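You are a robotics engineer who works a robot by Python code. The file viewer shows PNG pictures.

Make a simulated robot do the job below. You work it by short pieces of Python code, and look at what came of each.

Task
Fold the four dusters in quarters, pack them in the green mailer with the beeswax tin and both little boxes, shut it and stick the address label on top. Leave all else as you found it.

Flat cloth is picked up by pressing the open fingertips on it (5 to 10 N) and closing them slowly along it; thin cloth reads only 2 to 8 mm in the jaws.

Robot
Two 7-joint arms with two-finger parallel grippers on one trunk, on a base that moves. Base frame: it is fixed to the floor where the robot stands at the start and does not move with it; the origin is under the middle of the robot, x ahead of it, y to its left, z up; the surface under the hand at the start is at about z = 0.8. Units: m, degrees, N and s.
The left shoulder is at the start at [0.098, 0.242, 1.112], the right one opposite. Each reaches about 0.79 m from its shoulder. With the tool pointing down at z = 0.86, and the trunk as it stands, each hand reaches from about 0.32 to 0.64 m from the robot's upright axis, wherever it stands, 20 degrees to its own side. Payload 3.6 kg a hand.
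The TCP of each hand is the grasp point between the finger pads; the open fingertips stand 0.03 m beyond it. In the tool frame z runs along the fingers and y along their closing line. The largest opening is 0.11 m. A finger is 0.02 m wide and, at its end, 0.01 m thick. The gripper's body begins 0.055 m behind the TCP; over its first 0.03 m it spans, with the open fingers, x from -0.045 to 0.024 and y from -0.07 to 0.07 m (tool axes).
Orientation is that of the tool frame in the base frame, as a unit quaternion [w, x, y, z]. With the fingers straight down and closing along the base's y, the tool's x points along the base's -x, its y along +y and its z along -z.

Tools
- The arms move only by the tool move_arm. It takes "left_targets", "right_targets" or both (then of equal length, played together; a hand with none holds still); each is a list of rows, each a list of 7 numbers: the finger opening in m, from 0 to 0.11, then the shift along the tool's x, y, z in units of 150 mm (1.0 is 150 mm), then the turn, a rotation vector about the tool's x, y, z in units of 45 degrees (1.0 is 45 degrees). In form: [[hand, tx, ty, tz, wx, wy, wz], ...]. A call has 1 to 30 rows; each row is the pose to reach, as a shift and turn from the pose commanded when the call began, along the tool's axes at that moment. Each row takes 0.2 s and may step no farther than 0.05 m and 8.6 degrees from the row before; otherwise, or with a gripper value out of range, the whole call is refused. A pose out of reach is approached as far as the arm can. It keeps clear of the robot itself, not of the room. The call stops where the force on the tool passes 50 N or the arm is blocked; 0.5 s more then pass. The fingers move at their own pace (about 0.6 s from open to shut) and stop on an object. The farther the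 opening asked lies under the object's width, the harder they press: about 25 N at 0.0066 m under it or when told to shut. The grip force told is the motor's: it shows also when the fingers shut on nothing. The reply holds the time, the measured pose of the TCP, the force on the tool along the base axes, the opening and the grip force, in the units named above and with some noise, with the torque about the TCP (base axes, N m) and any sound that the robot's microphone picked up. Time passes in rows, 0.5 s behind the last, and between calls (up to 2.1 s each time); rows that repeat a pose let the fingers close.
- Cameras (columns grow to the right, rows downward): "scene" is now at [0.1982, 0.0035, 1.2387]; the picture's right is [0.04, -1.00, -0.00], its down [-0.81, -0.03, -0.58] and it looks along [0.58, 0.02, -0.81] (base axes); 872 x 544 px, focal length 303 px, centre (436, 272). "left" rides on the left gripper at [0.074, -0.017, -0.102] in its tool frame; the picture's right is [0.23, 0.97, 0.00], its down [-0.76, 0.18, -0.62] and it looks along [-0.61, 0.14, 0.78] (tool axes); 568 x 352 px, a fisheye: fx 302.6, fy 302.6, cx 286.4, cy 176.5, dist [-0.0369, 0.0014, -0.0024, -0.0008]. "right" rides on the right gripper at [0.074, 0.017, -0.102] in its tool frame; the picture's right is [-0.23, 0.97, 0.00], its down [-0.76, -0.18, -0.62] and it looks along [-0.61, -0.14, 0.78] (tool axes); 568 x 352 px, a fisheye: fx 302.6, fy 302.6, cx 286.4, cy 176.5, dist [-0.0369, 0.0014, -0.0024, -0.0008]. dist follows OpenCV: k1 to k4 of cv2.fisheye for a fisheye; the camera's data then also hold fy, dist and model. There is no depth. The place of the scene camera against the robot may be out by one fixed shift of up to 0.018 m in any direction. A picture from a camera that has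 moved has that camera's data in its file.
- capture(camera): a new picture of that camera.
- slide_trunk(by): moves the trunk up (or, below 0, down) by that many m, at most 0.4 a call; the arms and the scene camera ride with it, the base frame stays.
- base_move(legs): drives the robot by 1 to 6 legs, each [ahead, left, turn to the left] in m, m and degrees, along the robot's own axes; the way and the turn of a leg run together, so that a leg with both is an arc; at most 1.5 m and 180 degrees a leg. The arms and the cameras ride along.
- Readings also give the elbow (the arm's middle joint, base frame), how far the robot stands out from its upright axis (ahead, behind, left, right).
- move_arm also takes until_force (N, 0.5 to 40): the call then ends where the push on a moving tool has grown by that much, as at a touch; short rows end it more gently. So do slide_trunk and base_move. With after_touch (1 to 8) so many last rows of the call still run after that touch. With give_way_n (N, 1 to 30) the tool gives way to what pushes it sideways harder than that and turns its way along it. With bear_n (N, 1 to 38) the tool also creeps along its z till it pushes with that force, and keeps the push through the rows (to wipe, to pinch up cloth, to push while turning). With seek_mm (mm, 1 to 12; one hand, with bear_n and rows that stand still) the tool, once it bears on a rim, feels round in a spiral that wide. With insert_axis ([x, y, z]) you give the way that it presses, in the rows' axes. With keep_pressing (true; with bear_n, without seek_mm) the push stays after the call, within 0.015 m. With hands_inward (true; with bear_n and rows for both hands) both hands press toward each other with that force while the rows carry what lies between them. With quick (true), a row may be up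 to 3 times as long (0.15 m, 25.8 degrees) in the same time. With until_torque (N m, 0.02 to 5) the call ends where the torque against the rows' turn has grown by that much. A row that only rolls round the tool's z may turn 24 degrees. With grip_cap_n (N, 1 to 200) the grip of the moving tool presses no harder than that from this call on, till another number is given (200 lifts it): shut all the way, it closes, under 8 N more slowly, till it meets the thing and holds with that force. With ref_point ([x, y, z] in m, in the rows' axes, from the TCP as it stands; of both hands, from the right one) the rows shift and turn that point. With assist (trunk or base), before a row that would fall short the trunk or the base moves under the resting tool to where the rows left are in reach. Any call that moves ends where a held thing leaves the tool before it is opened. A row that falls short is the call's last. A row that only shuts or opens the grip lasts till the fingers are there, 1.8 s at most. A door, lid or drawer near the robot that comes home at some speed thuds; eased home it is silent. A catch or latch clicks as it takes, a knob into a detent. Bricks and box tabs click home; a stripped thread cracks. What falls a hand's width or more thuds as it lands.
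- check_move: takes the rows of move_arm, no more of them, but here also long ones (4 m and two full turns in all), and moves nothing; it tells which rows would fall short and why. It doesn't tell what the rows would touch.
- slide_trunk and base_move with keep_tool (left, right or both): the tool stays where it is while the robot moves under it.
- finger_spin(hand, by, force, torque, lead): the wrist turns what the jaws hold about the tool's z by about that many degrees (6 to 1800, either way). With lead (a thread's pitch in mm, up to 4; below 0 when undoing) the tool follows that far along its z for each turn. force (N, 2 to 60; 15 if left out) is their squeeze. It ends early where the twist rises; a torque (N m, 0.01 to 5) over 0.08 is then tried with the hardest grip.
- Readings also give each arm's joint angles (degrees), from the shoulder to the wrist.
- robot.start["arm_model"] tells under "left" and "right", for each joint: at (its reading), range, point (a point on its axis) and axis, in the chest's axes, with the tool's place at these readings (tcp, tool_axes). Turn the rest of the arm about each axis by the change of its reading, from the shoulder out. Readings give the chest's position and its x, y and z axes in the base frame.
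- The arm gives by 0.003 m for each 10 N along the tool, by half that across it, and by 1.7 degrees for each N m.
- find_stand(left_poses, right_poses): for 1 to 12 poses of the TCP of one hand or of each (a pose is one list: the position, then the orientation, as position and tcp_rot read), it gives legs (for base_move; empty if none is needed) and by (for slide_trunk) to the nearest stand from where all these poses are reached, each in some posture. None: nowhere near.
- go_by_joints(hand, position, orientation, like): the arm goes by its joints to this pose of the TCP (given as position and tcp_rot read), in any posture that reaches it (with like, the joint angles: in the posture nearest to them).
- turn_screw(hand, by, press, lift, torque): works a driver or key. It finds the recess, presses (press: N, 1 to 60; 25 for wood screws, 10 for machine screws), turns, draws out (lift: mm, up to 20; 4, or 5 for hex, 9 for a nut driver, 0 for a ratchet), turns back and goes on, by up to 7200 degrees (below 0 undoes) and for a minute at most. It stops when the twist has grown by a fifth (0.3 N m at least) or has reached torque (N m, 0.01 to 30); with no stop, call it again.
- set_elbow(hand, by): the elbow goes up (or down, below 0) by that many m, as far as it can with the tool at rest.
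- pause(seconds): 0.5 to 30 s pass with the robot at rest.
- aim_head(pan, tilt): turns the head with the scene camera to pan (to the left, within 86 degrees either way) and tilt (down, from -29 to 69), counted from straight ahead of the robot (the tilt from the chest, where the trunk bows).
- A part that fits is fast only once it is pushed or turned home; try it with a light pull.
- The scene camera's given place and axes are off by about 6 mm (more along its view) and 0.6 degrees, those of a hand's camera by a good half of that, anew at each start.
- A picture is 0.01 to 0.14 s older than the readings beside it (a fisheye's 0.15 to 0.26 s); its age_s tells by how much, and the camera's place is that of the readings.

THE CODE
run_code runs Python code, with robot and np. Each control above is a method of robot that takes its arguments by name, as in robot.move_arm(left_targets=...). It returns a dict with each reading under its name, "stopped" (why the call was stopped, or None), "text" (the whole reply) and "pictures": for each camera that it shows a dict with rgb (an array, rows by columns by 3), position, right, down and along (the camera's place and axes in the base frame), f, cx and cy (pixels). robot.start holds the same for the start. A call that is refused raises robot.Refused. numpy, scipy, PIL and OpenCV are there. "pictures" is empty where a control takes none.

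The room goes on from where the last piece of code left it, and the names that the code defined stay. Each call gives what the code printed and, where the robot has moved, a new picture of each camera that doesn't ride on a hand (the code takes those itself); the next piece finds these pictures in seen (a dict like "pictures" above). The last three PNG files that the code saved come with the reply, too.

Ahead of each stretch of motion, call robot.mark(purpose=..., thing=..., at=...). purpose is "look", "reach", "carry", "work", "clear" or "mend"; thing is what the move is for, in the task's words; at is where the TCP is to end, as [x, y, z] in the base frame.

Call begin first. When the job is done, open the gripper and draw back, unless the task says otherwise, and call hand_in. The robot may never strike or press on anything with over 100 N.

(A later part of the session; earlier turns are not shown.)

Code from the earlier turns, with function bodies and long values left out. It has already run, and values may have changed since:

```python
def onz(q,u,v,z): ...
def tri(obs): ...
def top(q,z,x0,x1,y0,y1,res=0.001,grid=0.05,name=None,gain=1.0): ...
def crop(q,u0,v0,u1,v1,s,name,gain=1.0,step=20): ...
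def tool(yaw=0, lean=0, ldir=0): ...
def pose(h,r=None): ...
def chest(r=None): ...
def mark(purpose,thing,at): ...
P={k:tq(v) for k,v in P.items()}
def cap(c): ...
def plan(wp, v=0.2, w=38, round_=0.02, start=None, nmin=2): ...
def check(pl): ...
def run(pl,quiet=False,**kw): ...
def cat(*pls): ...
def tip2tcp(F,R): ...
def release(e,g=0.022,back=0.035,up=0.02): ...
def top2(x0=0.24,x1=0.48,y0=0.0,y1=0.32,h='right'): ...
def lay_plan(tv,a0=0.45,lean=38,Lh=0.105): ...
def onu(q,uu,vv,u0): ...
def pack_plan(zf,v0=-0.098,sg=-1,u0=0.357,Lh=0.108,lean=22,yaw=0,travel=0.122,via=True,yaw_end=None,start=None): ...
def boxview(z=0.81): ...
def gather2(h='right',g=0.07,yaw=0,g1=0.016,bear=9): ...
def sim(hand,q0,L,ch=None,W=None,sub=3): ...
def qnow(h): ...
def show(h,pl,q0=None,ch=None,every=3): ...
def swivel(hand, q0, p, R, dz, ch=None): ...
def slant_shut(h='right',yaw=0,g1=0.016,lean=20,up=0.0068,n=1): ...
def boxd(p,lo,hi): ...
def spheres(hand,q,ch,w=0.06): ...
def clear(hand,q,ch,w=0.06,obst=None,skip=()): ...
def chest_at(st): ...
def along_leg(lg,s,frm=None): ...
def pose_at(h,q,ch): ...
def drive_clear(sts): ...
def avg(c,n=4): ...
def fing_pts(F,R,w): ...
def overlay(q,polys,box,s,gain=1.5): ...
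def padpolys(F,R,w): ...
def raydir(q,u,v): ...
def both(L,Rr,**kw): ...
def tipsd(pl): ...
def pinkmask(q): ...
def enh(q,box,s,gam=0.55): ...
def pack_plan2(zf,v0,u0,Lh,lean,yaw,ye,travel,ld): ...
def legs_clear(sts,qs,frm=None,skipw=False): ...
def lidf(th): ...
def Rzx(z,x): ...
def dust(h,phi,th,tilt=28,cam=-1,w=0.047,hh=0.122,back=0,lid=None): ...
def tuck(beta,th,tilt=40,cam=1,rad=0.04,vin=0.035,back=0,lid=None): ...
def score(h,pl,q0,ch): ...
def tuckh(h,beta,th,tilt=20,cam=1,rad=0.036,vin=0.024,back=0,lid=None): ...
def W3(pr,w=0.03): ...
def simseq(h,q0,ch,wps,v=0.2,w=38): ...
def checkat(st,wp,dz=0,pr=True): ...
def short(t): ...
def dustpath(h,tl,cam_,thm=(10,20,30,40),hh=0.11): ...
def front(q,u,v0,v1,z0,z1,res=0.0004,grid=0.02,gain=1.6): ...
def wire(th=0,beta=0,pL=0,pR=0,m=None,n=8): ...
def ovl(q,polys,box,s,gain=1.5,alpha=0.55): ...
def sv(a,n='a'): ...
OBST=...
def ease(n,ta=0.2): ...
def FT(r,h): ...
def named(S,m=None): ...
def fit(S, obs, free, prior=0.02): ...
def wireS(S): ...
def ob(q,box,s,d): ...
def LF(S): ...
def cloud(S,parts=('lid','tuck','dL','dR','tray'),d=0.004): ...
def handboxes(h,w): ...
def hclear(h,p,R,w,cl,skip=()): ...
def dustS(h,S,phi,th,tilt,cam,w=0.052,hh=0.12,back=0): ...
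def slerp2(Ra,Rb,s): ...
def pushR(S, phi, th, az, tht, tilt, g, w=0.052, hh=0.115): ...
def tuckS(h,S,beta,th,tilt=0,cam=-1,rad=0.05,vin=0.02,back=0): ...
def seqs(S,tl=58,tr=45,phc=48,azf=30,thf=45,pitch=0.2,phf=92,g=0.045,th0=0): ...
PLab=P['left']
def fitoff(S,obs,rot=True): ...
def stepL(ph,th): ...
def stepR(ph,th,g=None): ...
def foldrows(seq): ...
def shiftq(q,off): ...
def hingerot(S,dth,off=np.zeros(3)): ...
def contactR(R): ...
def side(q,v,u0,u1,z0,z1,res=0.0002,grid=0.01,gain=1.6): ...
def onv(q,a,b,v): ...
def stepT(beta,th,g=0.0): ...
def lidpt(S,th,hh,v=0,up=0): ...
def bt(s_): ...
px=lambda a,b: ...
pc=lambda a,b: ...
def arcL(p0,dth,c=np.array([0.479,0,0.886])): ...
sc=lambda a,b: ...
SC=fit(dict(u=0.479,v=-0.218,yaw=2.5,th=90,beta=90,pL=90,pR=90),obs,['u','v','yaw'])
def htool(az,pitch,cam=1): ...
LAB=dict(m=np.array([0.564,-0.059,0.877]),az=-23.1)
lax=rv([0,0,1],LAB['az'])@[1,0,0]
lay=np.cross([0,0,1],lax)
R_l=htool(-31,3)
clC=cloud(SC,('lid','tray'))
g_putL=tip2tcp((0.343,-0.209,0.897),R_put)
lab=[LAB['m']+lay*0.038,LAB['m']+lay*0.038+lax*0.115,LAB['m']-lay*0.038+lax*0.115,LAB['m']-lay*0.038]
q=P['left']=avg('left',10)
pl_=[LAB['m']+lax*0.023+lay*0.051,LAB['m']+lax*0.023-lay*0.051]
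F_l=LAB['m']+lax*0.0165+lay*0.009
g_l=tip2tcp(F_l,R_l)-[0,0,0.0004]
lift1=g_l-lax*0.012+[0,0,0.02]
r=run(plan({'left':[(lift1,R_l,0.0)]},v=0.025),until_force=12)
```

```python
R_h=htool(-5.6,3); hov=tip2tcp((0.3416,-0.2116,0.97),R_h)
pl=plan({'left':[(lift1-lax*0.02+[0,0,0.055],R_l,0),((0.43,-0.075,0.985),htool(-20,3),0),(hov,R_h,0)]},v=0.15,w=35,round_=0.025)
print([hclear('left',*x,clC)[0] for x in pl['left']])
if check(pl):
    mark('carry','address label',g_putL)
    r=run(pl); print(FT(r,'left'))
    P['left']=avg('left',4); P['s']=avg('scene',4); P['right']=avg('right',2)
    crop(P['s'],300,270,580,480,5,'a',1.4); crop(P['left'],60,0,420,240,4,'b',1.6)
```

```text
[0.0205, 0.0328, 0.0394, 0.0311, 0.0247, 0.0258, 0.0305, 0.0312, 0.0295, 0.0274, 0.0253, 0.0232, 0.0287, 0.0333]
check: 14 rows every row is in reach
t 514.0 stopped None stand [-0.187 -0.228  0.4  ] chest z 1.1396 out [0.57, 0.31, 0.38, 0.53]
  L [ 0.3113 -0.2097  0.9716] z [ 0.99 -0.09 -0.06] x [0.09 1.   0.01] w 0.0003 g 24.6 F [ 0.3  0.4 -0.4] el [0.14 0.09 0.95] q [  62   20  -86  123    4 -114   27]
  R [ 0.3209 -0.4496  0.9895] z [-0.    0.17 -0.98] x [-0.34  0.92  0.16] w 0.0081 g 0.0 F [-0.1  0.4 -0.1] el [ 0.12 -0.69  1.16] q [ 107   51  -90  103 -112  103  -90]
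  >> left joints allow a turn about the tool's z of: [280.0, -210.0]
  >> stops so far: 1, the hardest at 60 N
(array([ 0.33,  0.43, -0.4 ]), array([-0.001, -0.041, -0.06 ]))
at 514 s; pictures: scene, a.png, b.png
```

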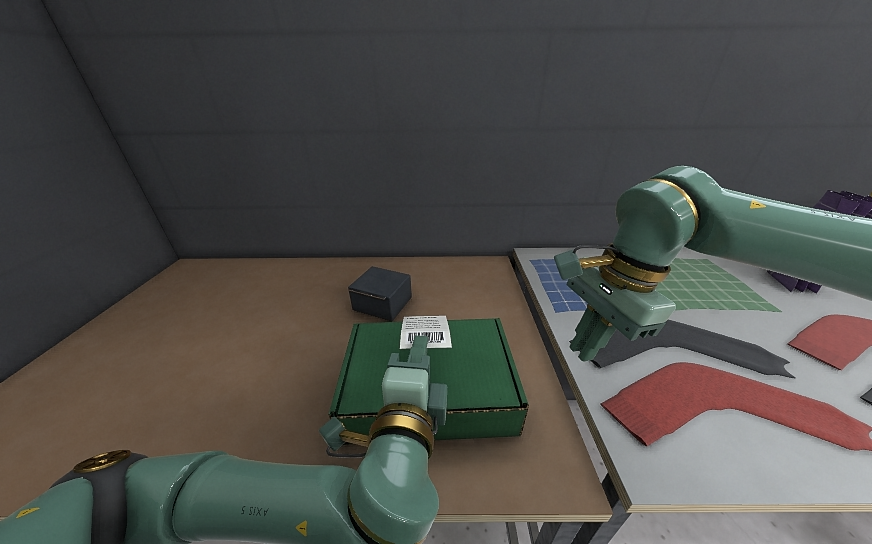

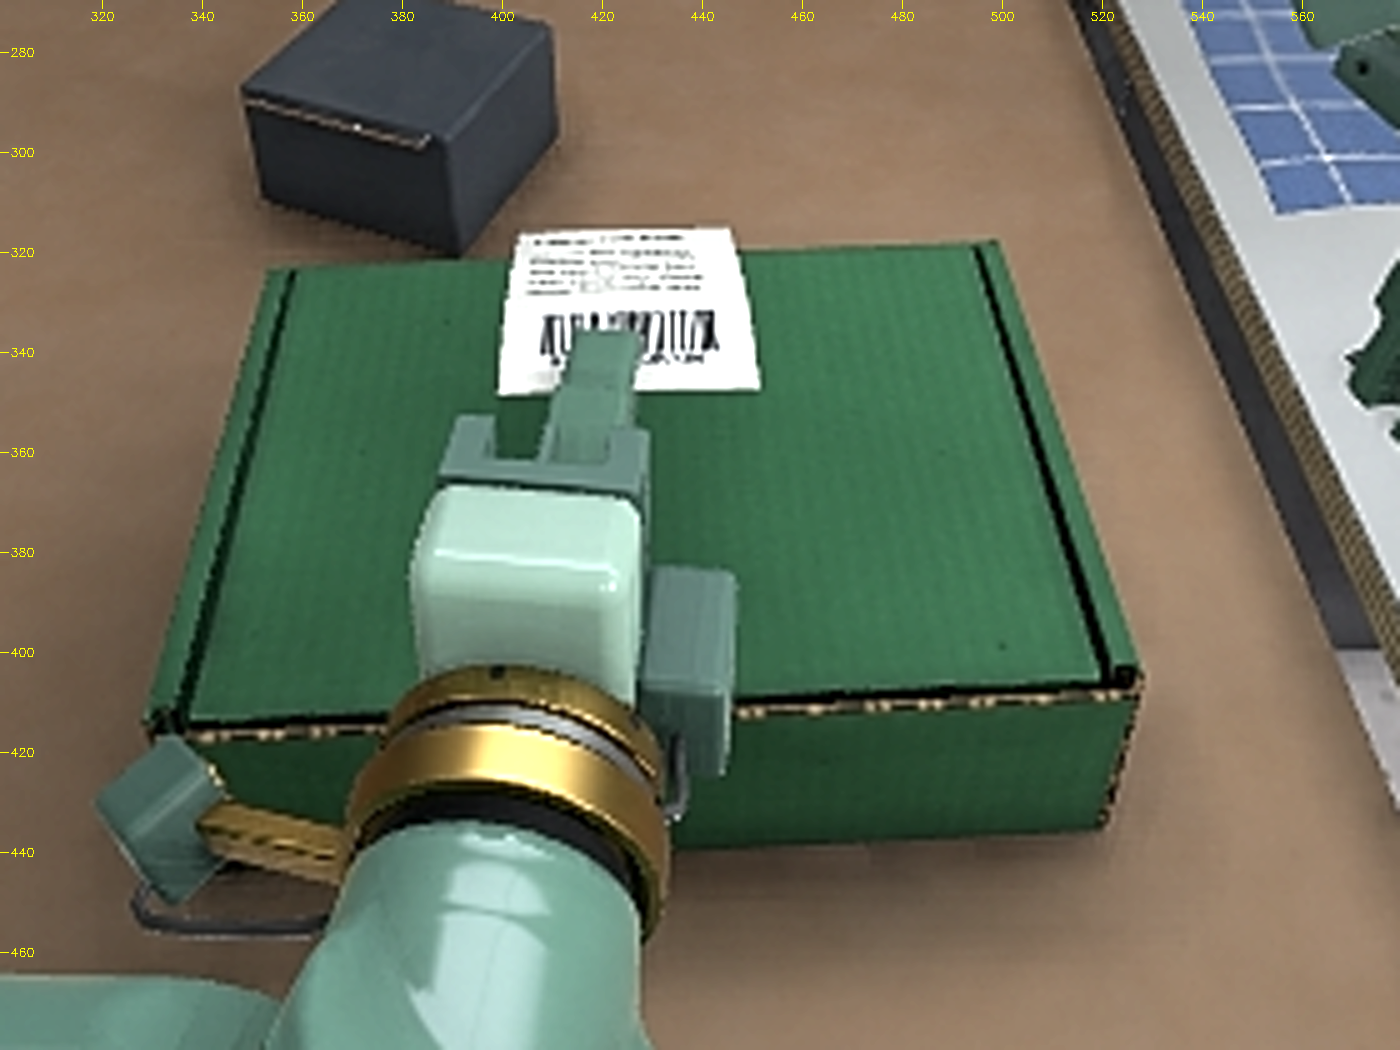

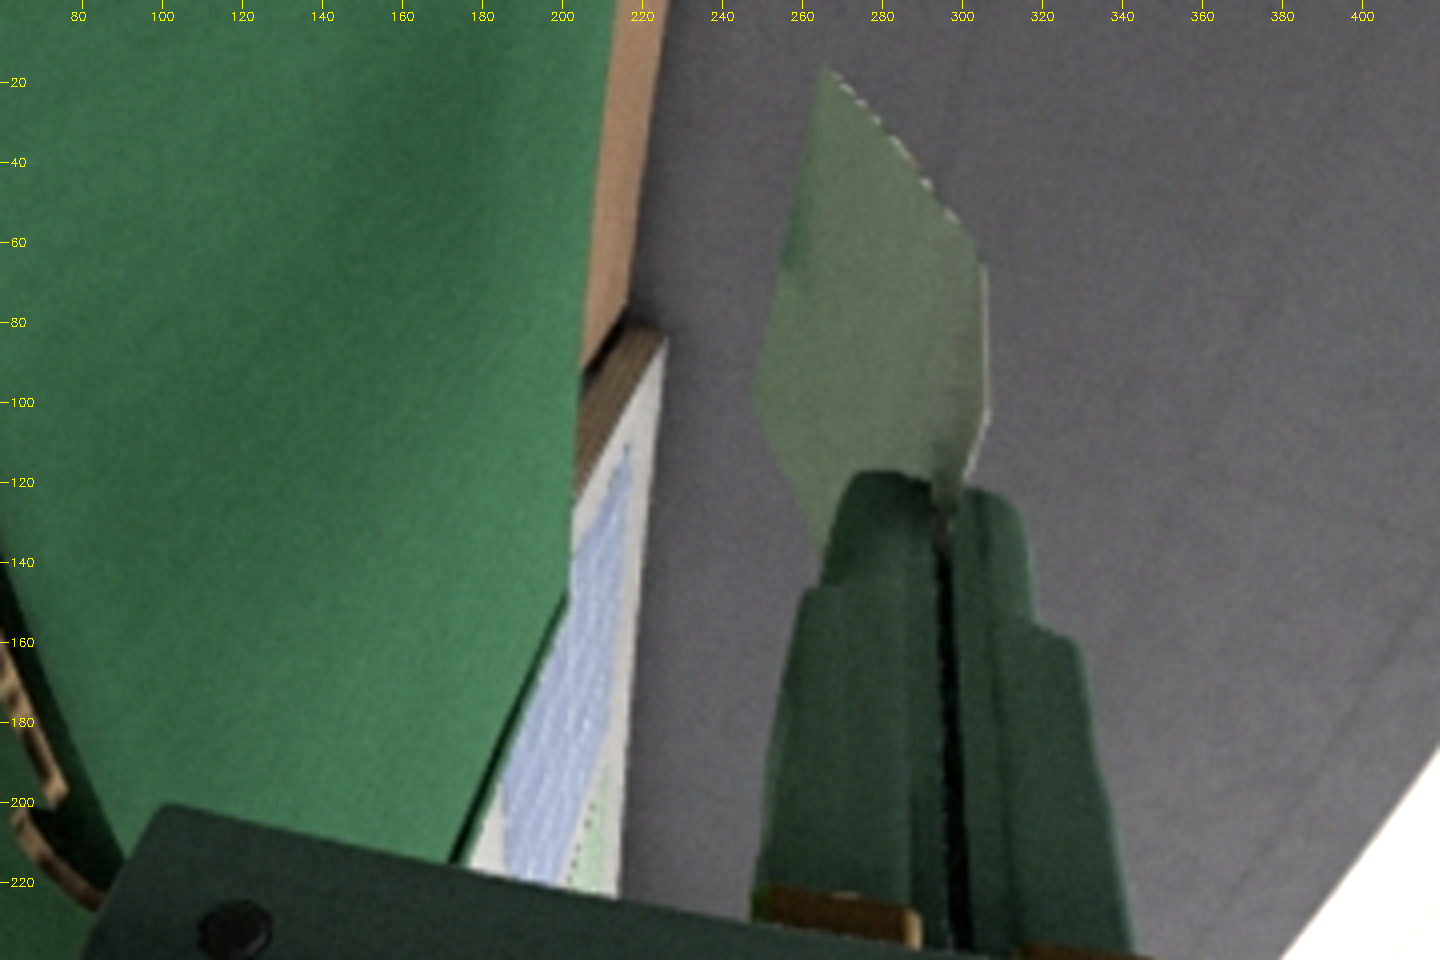

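```python
cs={}
for n,(a,b) in dict(fL=((403.5,315.7),(265.5,16)),fR=((445.3,315),(247.5,98)),nL=((399.2,348.3),(306.7,103))).items():
    x=tri([(P['s'],*a),(P['left'],*b)]); cs[n]=x[0]; print(n,x)
nR=onz(P['s'],451.5,347.3,cs['nL'][2]); print('nR',nR.round(4))
print('box corners',[onz(P['s'],a,b,0.886).round(4) for a,b in ((353.3,323.3),(499.2,317.8),(528,404.5),(329,413))])
R_p=htool(-5.6,10); Fp=np.array([0.3416,-0.2116,0.8985]); g_p=tip2tcp(Fp,R_p)
R_d=tool(-177.7)
dab0=np.array([0.428,-0.2175,0.884])
pr0,Rr0=pose('right')
wpL=[(tip2tcp(Fp+[0.006,0,0.036],htool(-5.6,5)),htool(-5.6,5),0),(tip2tcp(Fp+[0.002,0,0.014],htool(-5.6,8)),htool(-5.6,8),0),(g_p,R_p,0)]
wpR=[((0.385,-0.375,0.995),tool(-120,5,90),0.04),((0.42,-0.27,0.98),tool(-160,2,90),0.04),(tip2tcp(dab0+[0,0,0.025],R_d),R_d,0.04)]
pl=plan({'left':wpL,'right':wpR},v=0.15,w=42,round_=0.012)
print([hclear('left',*x,clC)[0] for x in pl['left']]); print([hclear('right',*x,clC)[0] for x in pl['right']])
o=show('left',pl,every=6); o=show('right',pl,every=4); check(pl)
```

```text
fL (array([ 0.4328, -0.177 ,  0.9393]), [0.002, 0.002])
fR (array([ 0.4365, -0.2515,  0.937 ]), [0.0009, 0.0009])
nL (array([ 0.3227, -0.1819,  0.972 ]), [0.0015, 0.0015])
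nR [ 0.3248 -0.2561  0.972 ]
box corners [array([ 0.4754, -0.0668,  0.886 ]), array([ 0.4869, -0.3632,  0.886 ]), array([ 0.2901, -0.3706,  0.886 ]), array([ 0.28  , -0.0749,  0.886 ])]
[0.0331, 0.0299, 0.027, 0.025, 0.0237, 0.0225, 0.0216, 0.0222, 0.0231, 0.0222, 0.018, 0.0136, 0.0081, 0.003, 0.0011]
[0.0939, 0.0903, 0.0862, 0.0816, 0.0797, 0.0792, 0.0785, 0.0746, 0.0711, 0.0683, 0.0655, 0.0598, 0.0445, 0.0287, 0.023]
0 [ 0.312 -0.21   0.97 ] el [0.14 0.1  0.95] wr [ 0.12 -0.19  0.98] q [  62   20  -86  122    4 -113   27] err 0.0 margin 21 j 4
6 [ 0.318 -0.209  0.937] el [0.13 0.1  0.94] wr [ 0.13 -0.19  0.95] q [  62   21  -89  119    1 -110   30] err 0.0 margin 25 j 4
12 [ 0.313 -0.209  0.911] el [0.13 0.1  0.94] wr [ 0.13 -0.19  0.94] q [  60   21  -90  117    3 -109   30] err 0.0 margin 26 j 4
14 [ 0.312 -0.209  0.904] el [0.12 0.1  0.93] wr [ 0.13 -0.19  0.94] q [  59   21  -90  117    3 -108   30] err 0.0 margin 27 j 4
0 [ 0.324 -0.446  0.99 ] el [ 0.13 -0.69  1.16] wr [ 0.32 -0.48  1.18] q [ 107   50  -90  102 -112  103  -87] err 0.0 margin 41 j 4
4 [ 0.365 -0.399  0.993] el [ 0.17 -0.63  1.16] wr [ 0.36 -0.42  1.18] q [ 106   38  -89   91 -116  107  -56] err 0.0 margin 47 j 5
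8 [ 0.399 -0.332  0.989] el [ 0.2  -0.56  1.16] wr [ 0.4  -0.34  1.18] q [ 105   22  -88   75 -121  111  -26] err 0.0 margin 42 j 5
12 [ 0.424 -0.246  0.961] el [ 0.22 -0.45  1.14] wr [ 0.42 -0.25  1.15] q [ 102    3  -87   52 -127  112    2] err 0.0 margin 25 j 2
14 [ 0.428 -0.218  0.939] el [ 0.21 -0.41  1.13] wr [ 0.43 -0.22  1.13] q [  99   -5  -87   42 -129  110    9] err 0.0 margin 17 j 2
check: 15 rows every row is in reach
at 514 s; pictures: scene
```

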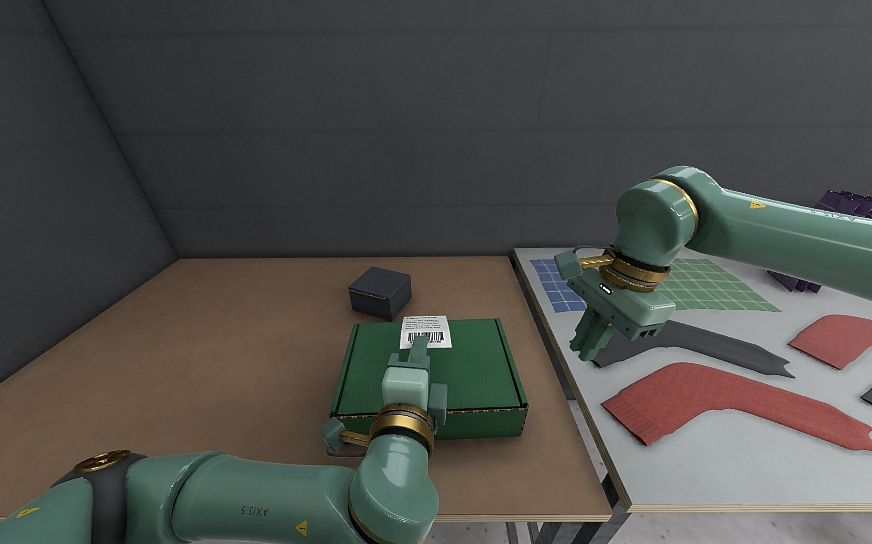

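```python
Fp=np.array([0.3416,-0.2116,0.899]); g_p=tip2tcp(Fp,R_p)
wpL=[(tip2tcp(Fp+[0.006,0,0.034],htool(-5.6,4)),htool(-5.6,4),0),(tip2tcp(Fp+[0.004,0,0.015],htool(-5.6,7)),htool(-5.6,7),0),(g_p,R_p,0)]
pl=plan({'left':wpL,'right':wpR},v=0.15,w=42,round_=0.012)
mark('carry','address label',g_p)
r=run(pl); print(FT(r,'left'),FT(r,'right'))
P['left']=avg('left',3); P['s']=avg('scene',4); P['right']=avg('right',3)
crop(P['s'],320,290,560,470,6,'a',1.4); crop(P['left'],140,0,420,240,4,'b',1.6); sv(top(P['right'],0.881,0.28,0.48,-0.32,-0.12,res=0.00025,grid=0.02,gain=1.2),'c')
```

```text
t 517.5 stopped None stand [-0.187 -0.228  0.4  ] chest z 1.1388 out [0.72, 0.31, 0.38, 0.3]
  L [ 0.3127 -0.2086  0.9033] z [ 0.98 -0.1  -0.17] x [ 0.1   1.   -0.01] w 0.0003 g 24.4 F [0.3 0.2 0. ] el [0.12 0.1  0.93] q [  59   21  -90  117    3 -108   30]
  R [ 0.4283 -0.2181  0.9393] z [-0. -0. -1.] x [ 1.    0.04 -0.  ] w 0.04 g 0.0 F [0.4 0.3 0. ] el [ 0.21 -0.41  1.13] q [ 100   -5  -89   42 -127  110   10]
  >> left joints allow a turn about the tool's z of: [280.0, -210.0]
  >> right joints allow a turn about the tool's z of: [170.0, -180.0]
  >> stops so far: 1, the hardest at 60 N
(array([0.27, 0.23, 0.  ]), array([ 0.003,  0.01 , -0.02 ])) (array([0.4, 0.3, 0. ]), array([-0.033,  0.03 ,  0.03 ]))
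at 517 s; pictures: scene, a.png, b.png, c.png
```

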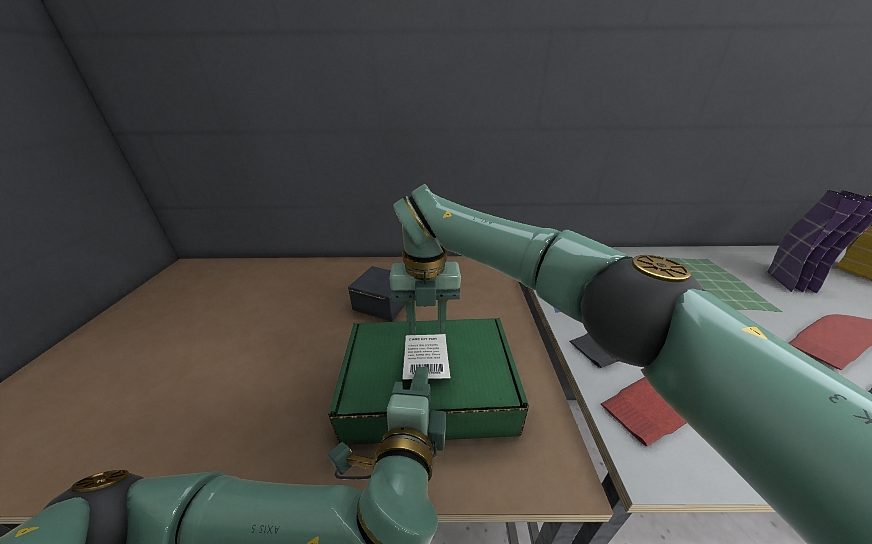

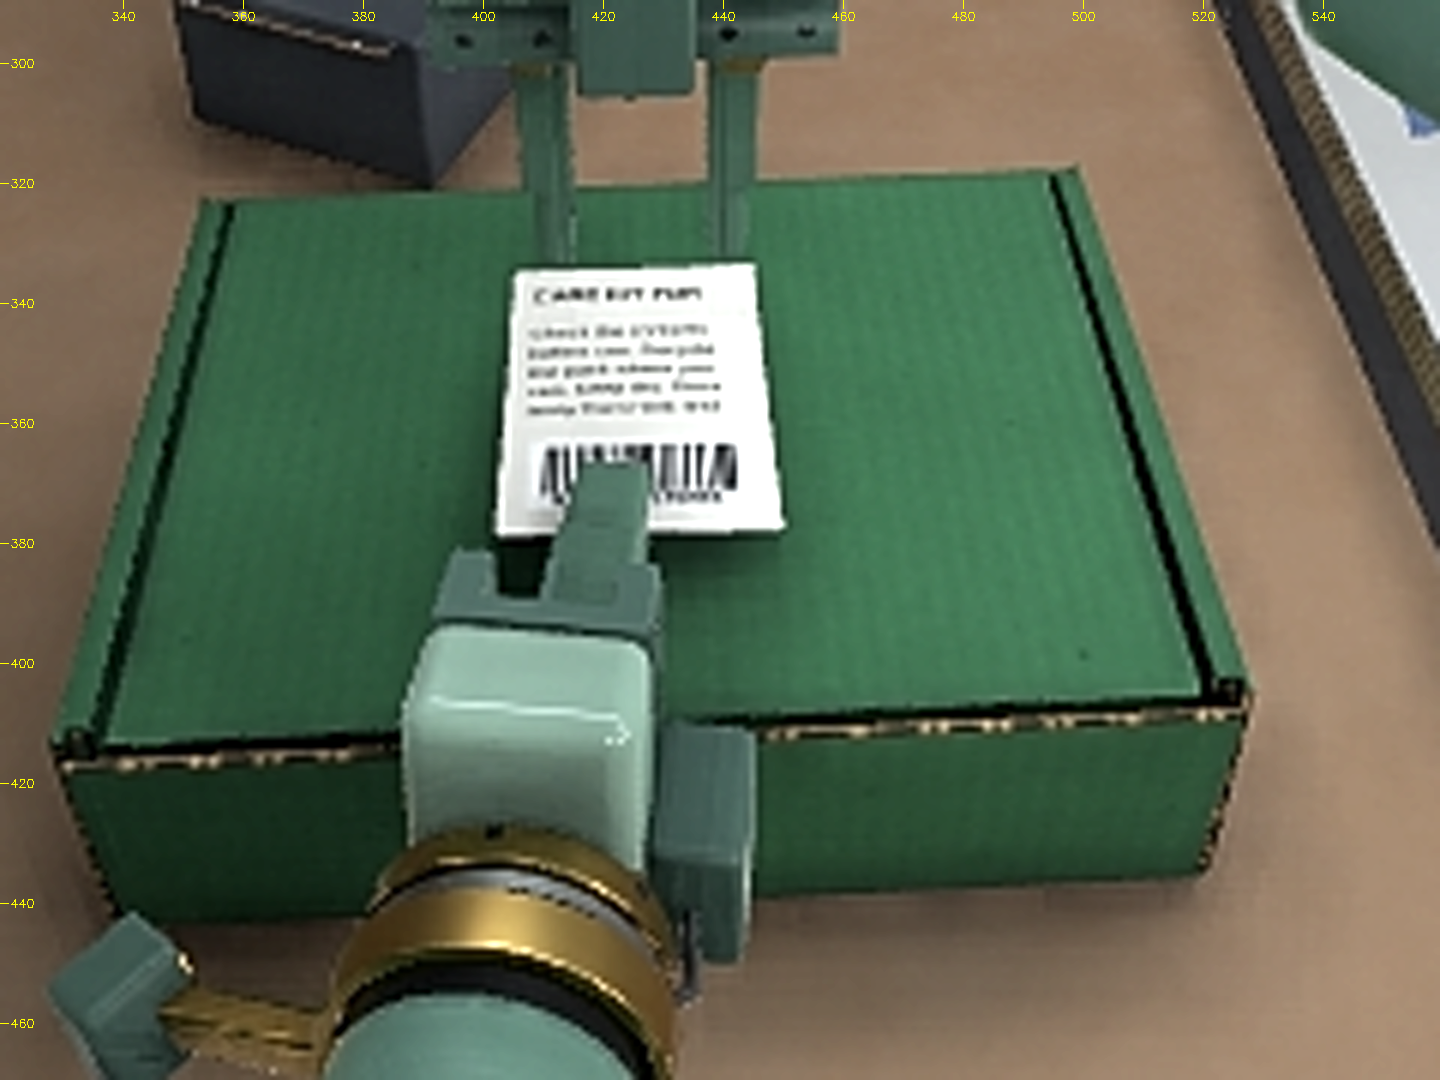

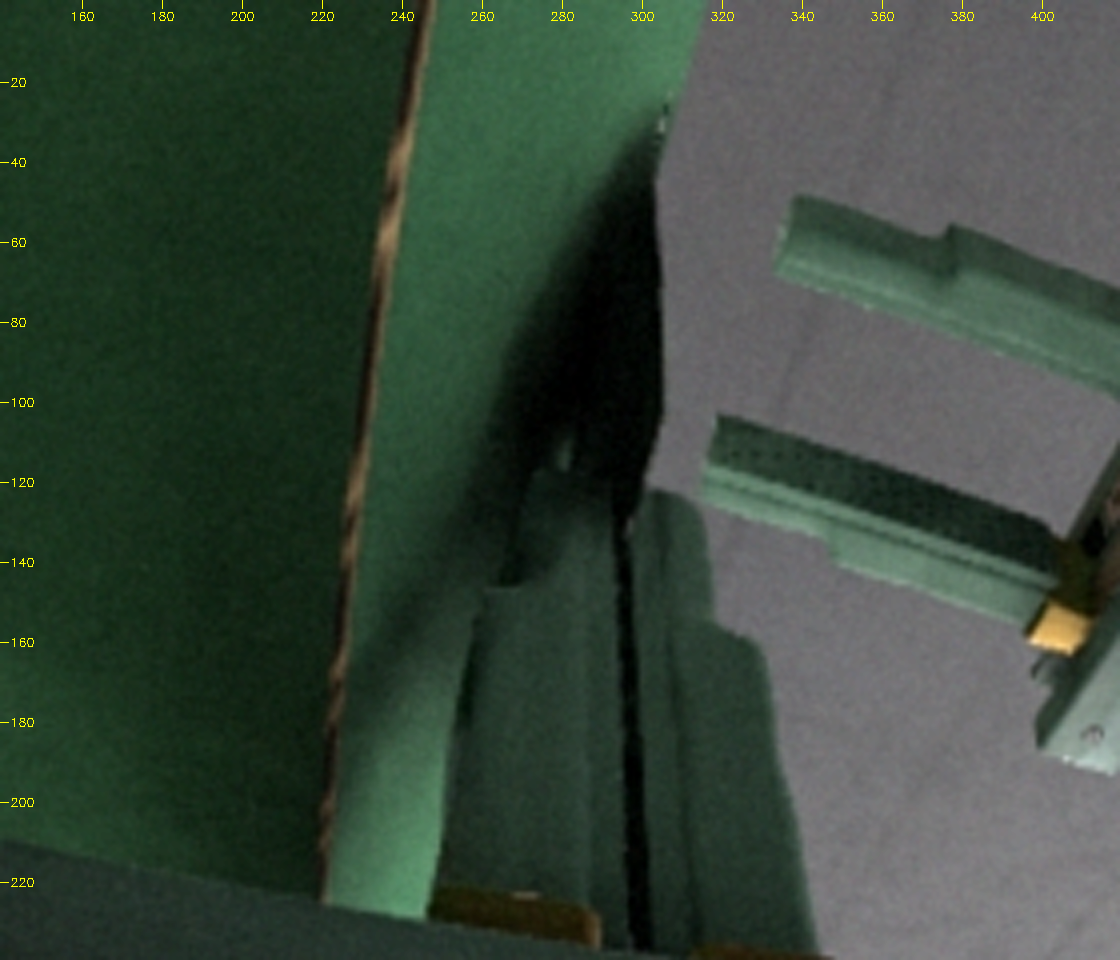

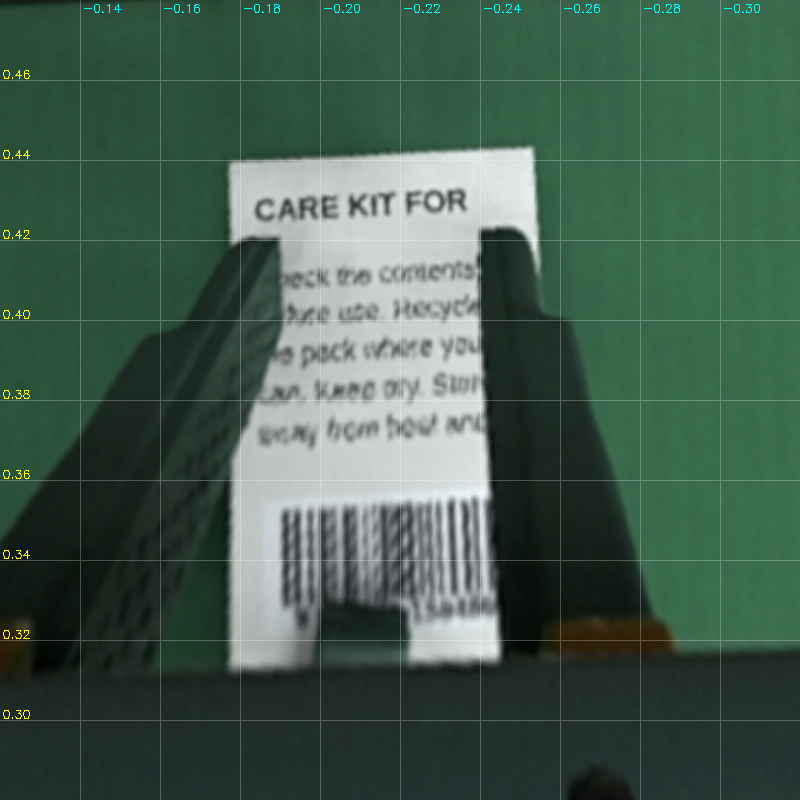

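```python
d0=tip2tcp((0.4285,-0.216,0.886),R_d)
mark('work','address label',d0-[0,0,0.004])
r=run(plan({'right':[(d0,R_d,0.04)]},v=0.06),quiet=True); print(r['stopped'],FT(r,'right'))
r=run({'right':[(d0,R_d,0.04)]*3},bear_n=8,keep_pressing=True); print(FT(r,'right'),FT(r,'left'))
P['left']=cap('left'); crop(P['left'],140,0,420,240,4,'b',1.8)
```

```text
None (array([0.06, 0.19, 0.1 ]), array([0.012, 0.007, 0.03 ]))
t 519.3 stopped None stand [-0.187 -0.228  0.4  ] chest z 1.139 out [0.72, 0.31, 0.38, 0.3]
  L [ 0.3129 -0.2085  0.9036] z [ 0.98 -0.1  -0.17] x [ 0.1   1.   -0.01] w 0.0003 g 24.5 F [ 2.4  0.9 -0.8] el [0.12 0.1  0.93] q [  59   21  -90  117    3 -108   30]
  R [ 0.4287 -0.2159  0.9129] z [ 0. -0. -1.] x [1.   0.05 0.  ] w 0.0398 g 0.0 F [ 0.5 -1.   9.8] el [ 0.21 -0.41  1.11] q [  97   -6  -89   41 -128  107   10]
  >> right joints allow a turn about the tool's z of: [170.0, -180.0]
  >> stops so far: 1, the hardest at 60 N
(array([ 0.45, -0.96,  9.8 ]), array([-0.028, -0.096,  0.08 ])) (array([ 2.43,  0.86, -0.8 ]), array([-0.088, -0.016, -0.07 ]))
at 519 s; pictures: scene, b.png
```

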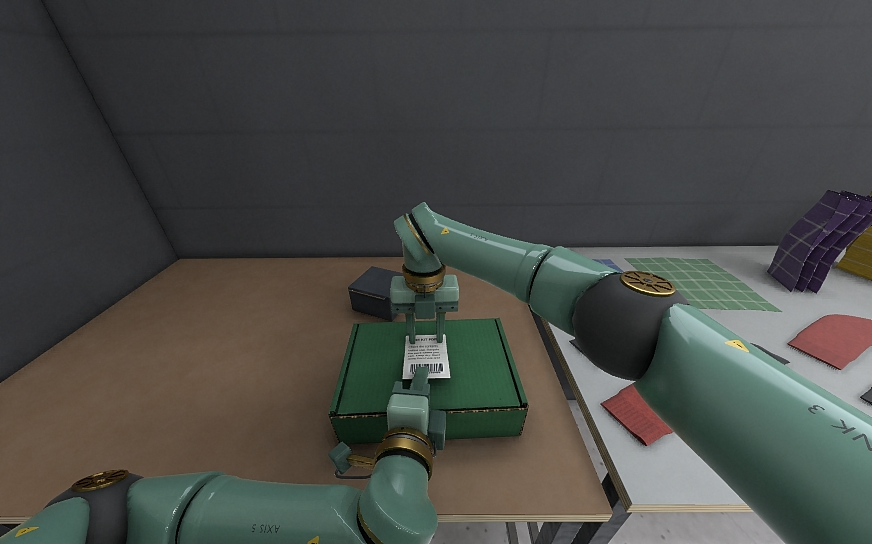

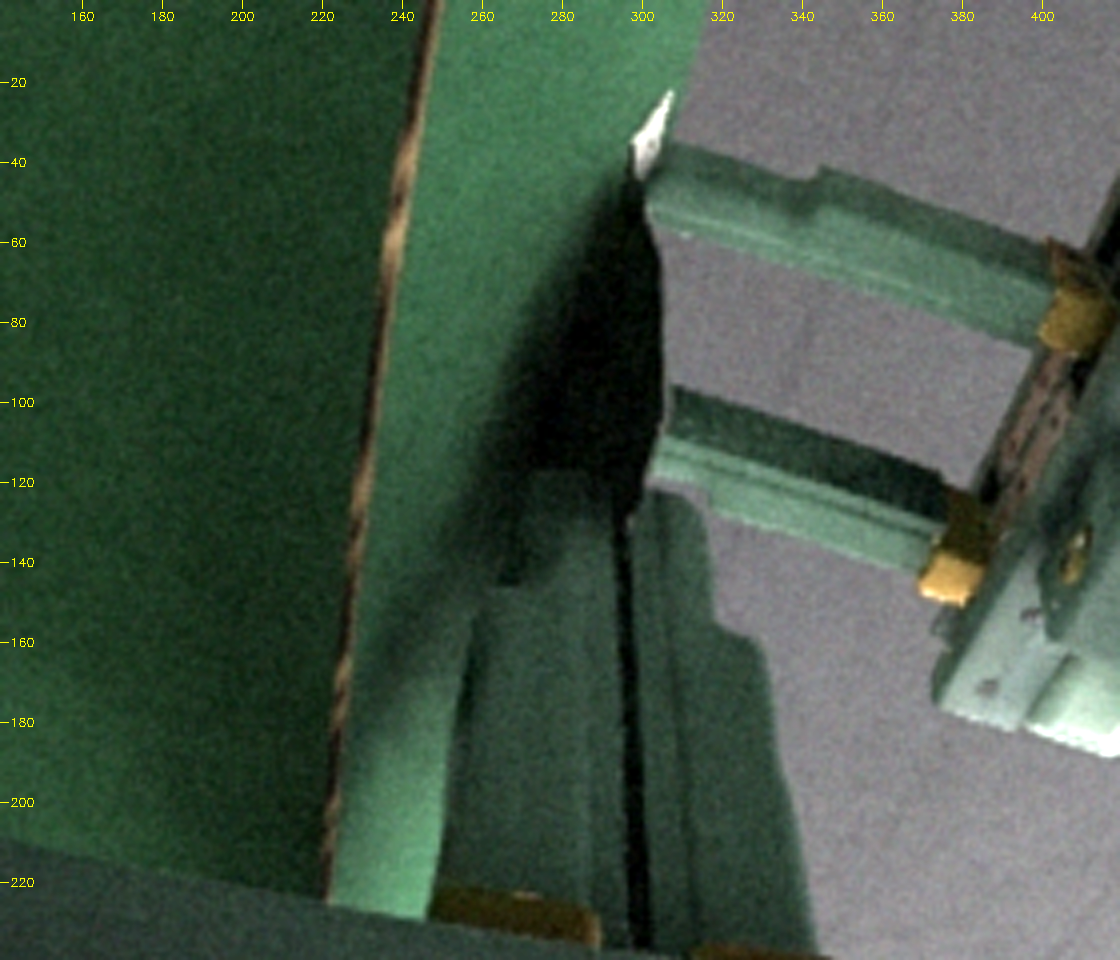

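```python
P['s']=avg('scene',8); q=P['s']
a=ovl(q,wireS(SC),(318,395,378,455),14,1.8,0.35); b=ovl(q,wireS(SC),(480,390,540,450),14,1.8,0.35); sv(np.concatenate([a,b],1))
for nm,(a,b,z) in dict(topL=(345,416.2,0.885),topR=(515,409,0.885),botL=(345,443.6,0.801),botR=(515,435.8,0.801),endL=(330,412.5,0.886),endR=(526,403,0.886)).items(): print(nm,onz(q,a,b,z).round(4))
```

```text
topL [ 0.2751 -0.0997  0.885 ]
topR [ 0.2834 -0.3497  0.885 ]
botL [ 0.2809 -0.0839  0.801 ]
botR [ 0.2904 -0.3621  0.801 ]
endL [ 0.2806 -0.0764  0.886 ]
endR [ 0.2923 -0.3681  0.886 ]
at 519 s; pictures: a.png
```

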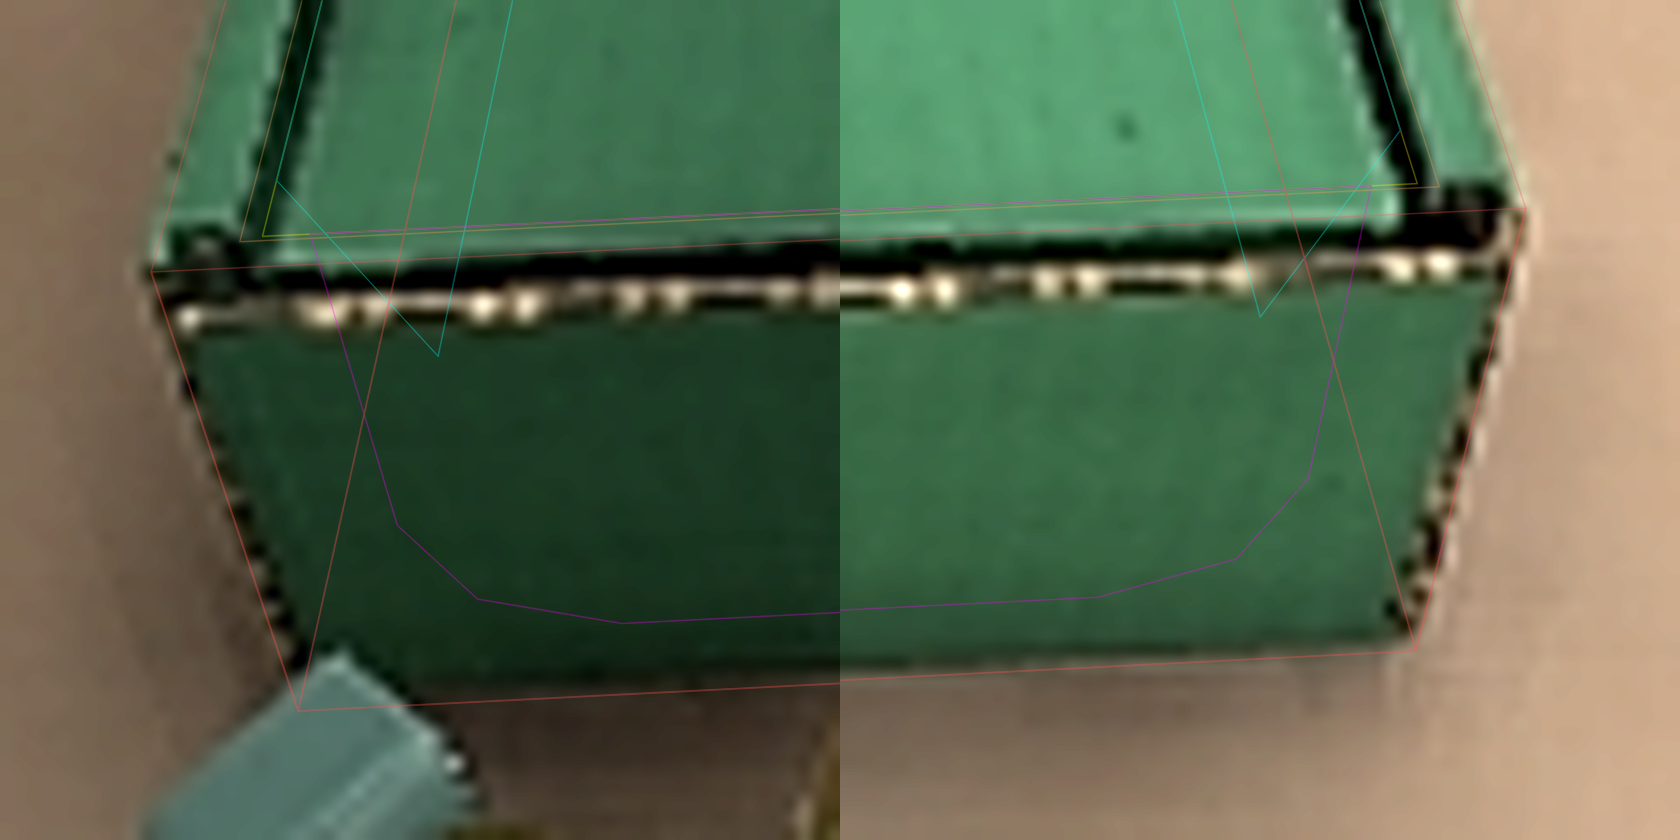

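```python
R_f=htool(0,12)
w1=tip2tcp((0.267,-0.197,0.874),R_f)
up=np.array([0,0,0.005])
pl=cat({'left':[(g_p+up*0.3,R_p,0.012),(g_p+up,R_p,0.012)]},plan({'left':[(g_p+up+[-0.03,0.003,0.001],R_p,0.012),(g_p+up+[-0.074,0.01,-0.002],slerp2(R_p,R_f,0.6),0.004),(w1,R_f,0.004)]},v=0.1,round_=0.005,start={'left':(g_p+up,R_p,0.012)}))
SW=dict(SC); SW['u']=0.474; clW=cloud(SW,('lid','tray'))
c=[hclear('left',*x,clW)[0] for x in pl['left']]; print(c)
s,o=score('left',pl,qnow('left'),chest()); print(s,min(clear('left',x[0],chest(),0.004,{'table':OBST['table']}) for x in o))
if check(pl) and min(c[3:])>0.002:
    mark('clear','address label',w1)
    r=run(pl); print(FT(r,'left'),FT(r,'right'))
    P['left']=avg('left',3); P['s']=avg('scene',4)
    crop(P['s'],320,290,560,470,6,'a',1.4); crop(P['left'],120,0,420,240,4,'b',2.0)
```

```text
[-0.0021, 0.0007, 0.0009, 0.0014, 0.006, 0.0048, 0.0104, 0.0082, 0.0073]
{'m': 17, 'j': 4, 'q6': 108, 'err': np.float64(0.0), 'step': 4, 'elz': np.float64(0.89)} (0.029, 'table', 'body')
check: 9 rows left hand would fall short: row 7, 8, 9 (row 7: the arm would meet the robot's body; short by 0.008 m and 1.0 degrees; another posture of the arm reaches the last pose; with assist the robot looks for a place from which the rows are in reach)
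at 519 s; pictures: scene
```

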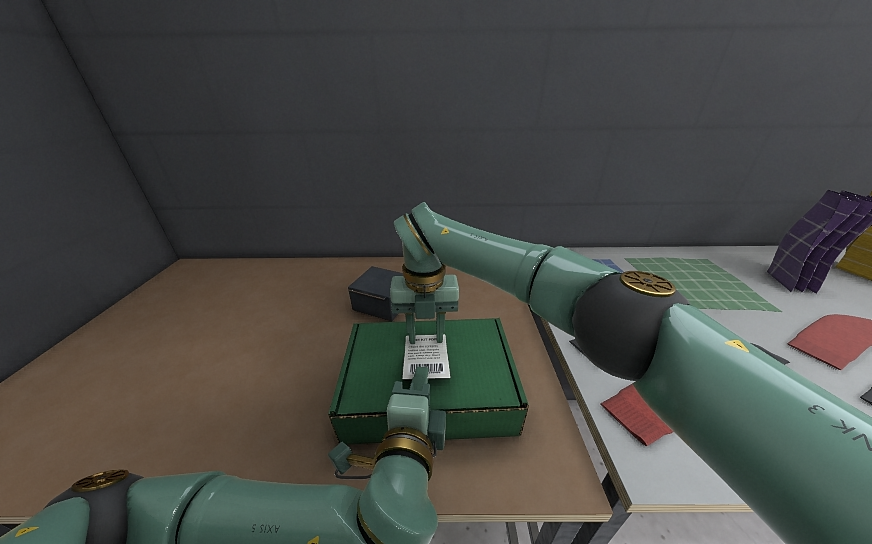

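```python
R_f=htool(-15,30)
w1=tip2tcp((0.262,-0.192,0.864),R_f)
up=np.array([0,0,0.004])
pl=cat({'left':[(g_p+up,R_p,0.006),(g_p+up,R_p,0.010)]},plan({'left':[(g_p+up+[-0.03,0.003,0.002],R_p,0.010),(tip2tcp((0.262,-0.198,0.902),slerp2(R_p,R_f,0.7)),slerp2(R_p,R_f,0.7),0.004),(w1,R_f,0.004)]},v=0.1,round_=0.004,start={'left':(g_p+up,R_p,0.010)}))
c=[hclear('left',*x,clW)[0] for x in pl['left']]; print(c)
s,o=score('left',pl,qnow('left'),chest()); print(s,min(clear('left',x[0],chest(),0.004,{'table':OBST['table']}) for x in o))
if check(pl) and min(c[4:])>0.002:
    mark('clear','address label',w1)
    r=run(pl); print(FT(r,'left'),FT(r,'right'))
    P['left']=avg('left',3); P['s']=avg('scene',4)
    crop(P['s'],320,290,560,470,6,'a',1.4); crop(P['left'],120,0,420,240,4,'b',2.0)
```

```text
[0.0026, 0.0007, 0.0011, 0.0021, 0.0067, 0.0058, 0.0139, 0.0118, 0.0067, 0.0064]
{'m': 8, 'j': 4, 'q6': 108, 'err': np.float64(0.0), 'step': 6, 'elz': np.float64(0.92)} (0.046, 'table', 'body')
check: 10 rows every row is in reach
t 522.0 stopped None stand [-0.187 -0.228  0.4  ] chest z 1.1394 out [0.72, 0.31, 0.43, 0.3]
  L [ 0.2362 -0.1859  0.8793] z [ 0.84 -0.22 -0.5 ] x [0.26 0.97 0.  ] w 0.0047 g 0.1 F [0.3 0.5 0. ] el [0.1  0.14 0.93] q [  54   29  -86  134   23 -111   21]
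  R [ 0.4286 -0.2156  0.9128] z [ 0. -0. -1.] x [1.   0.05 0.  ] w 0.04 g 0.3 F [ 1.3 -0.5  7.6] el [ 0.21 -0.41  1.11] q [  97   -6  -89   41 -128  107   10]
  >> left joints allow a turn about the tool's z of: [270.0, -180.0]
  >> stops so far: 1, the hardest at 60 N
(array([0.26, 0.55, 0.  ]), array([-0.045,  0.023, -0.07 ])) (array([ 1.32, -0.48,  7.6 ]), array([-0.11 , -0.093,  0.03 ]))
at 522 s; pictures: scene, a.png, b.png
```

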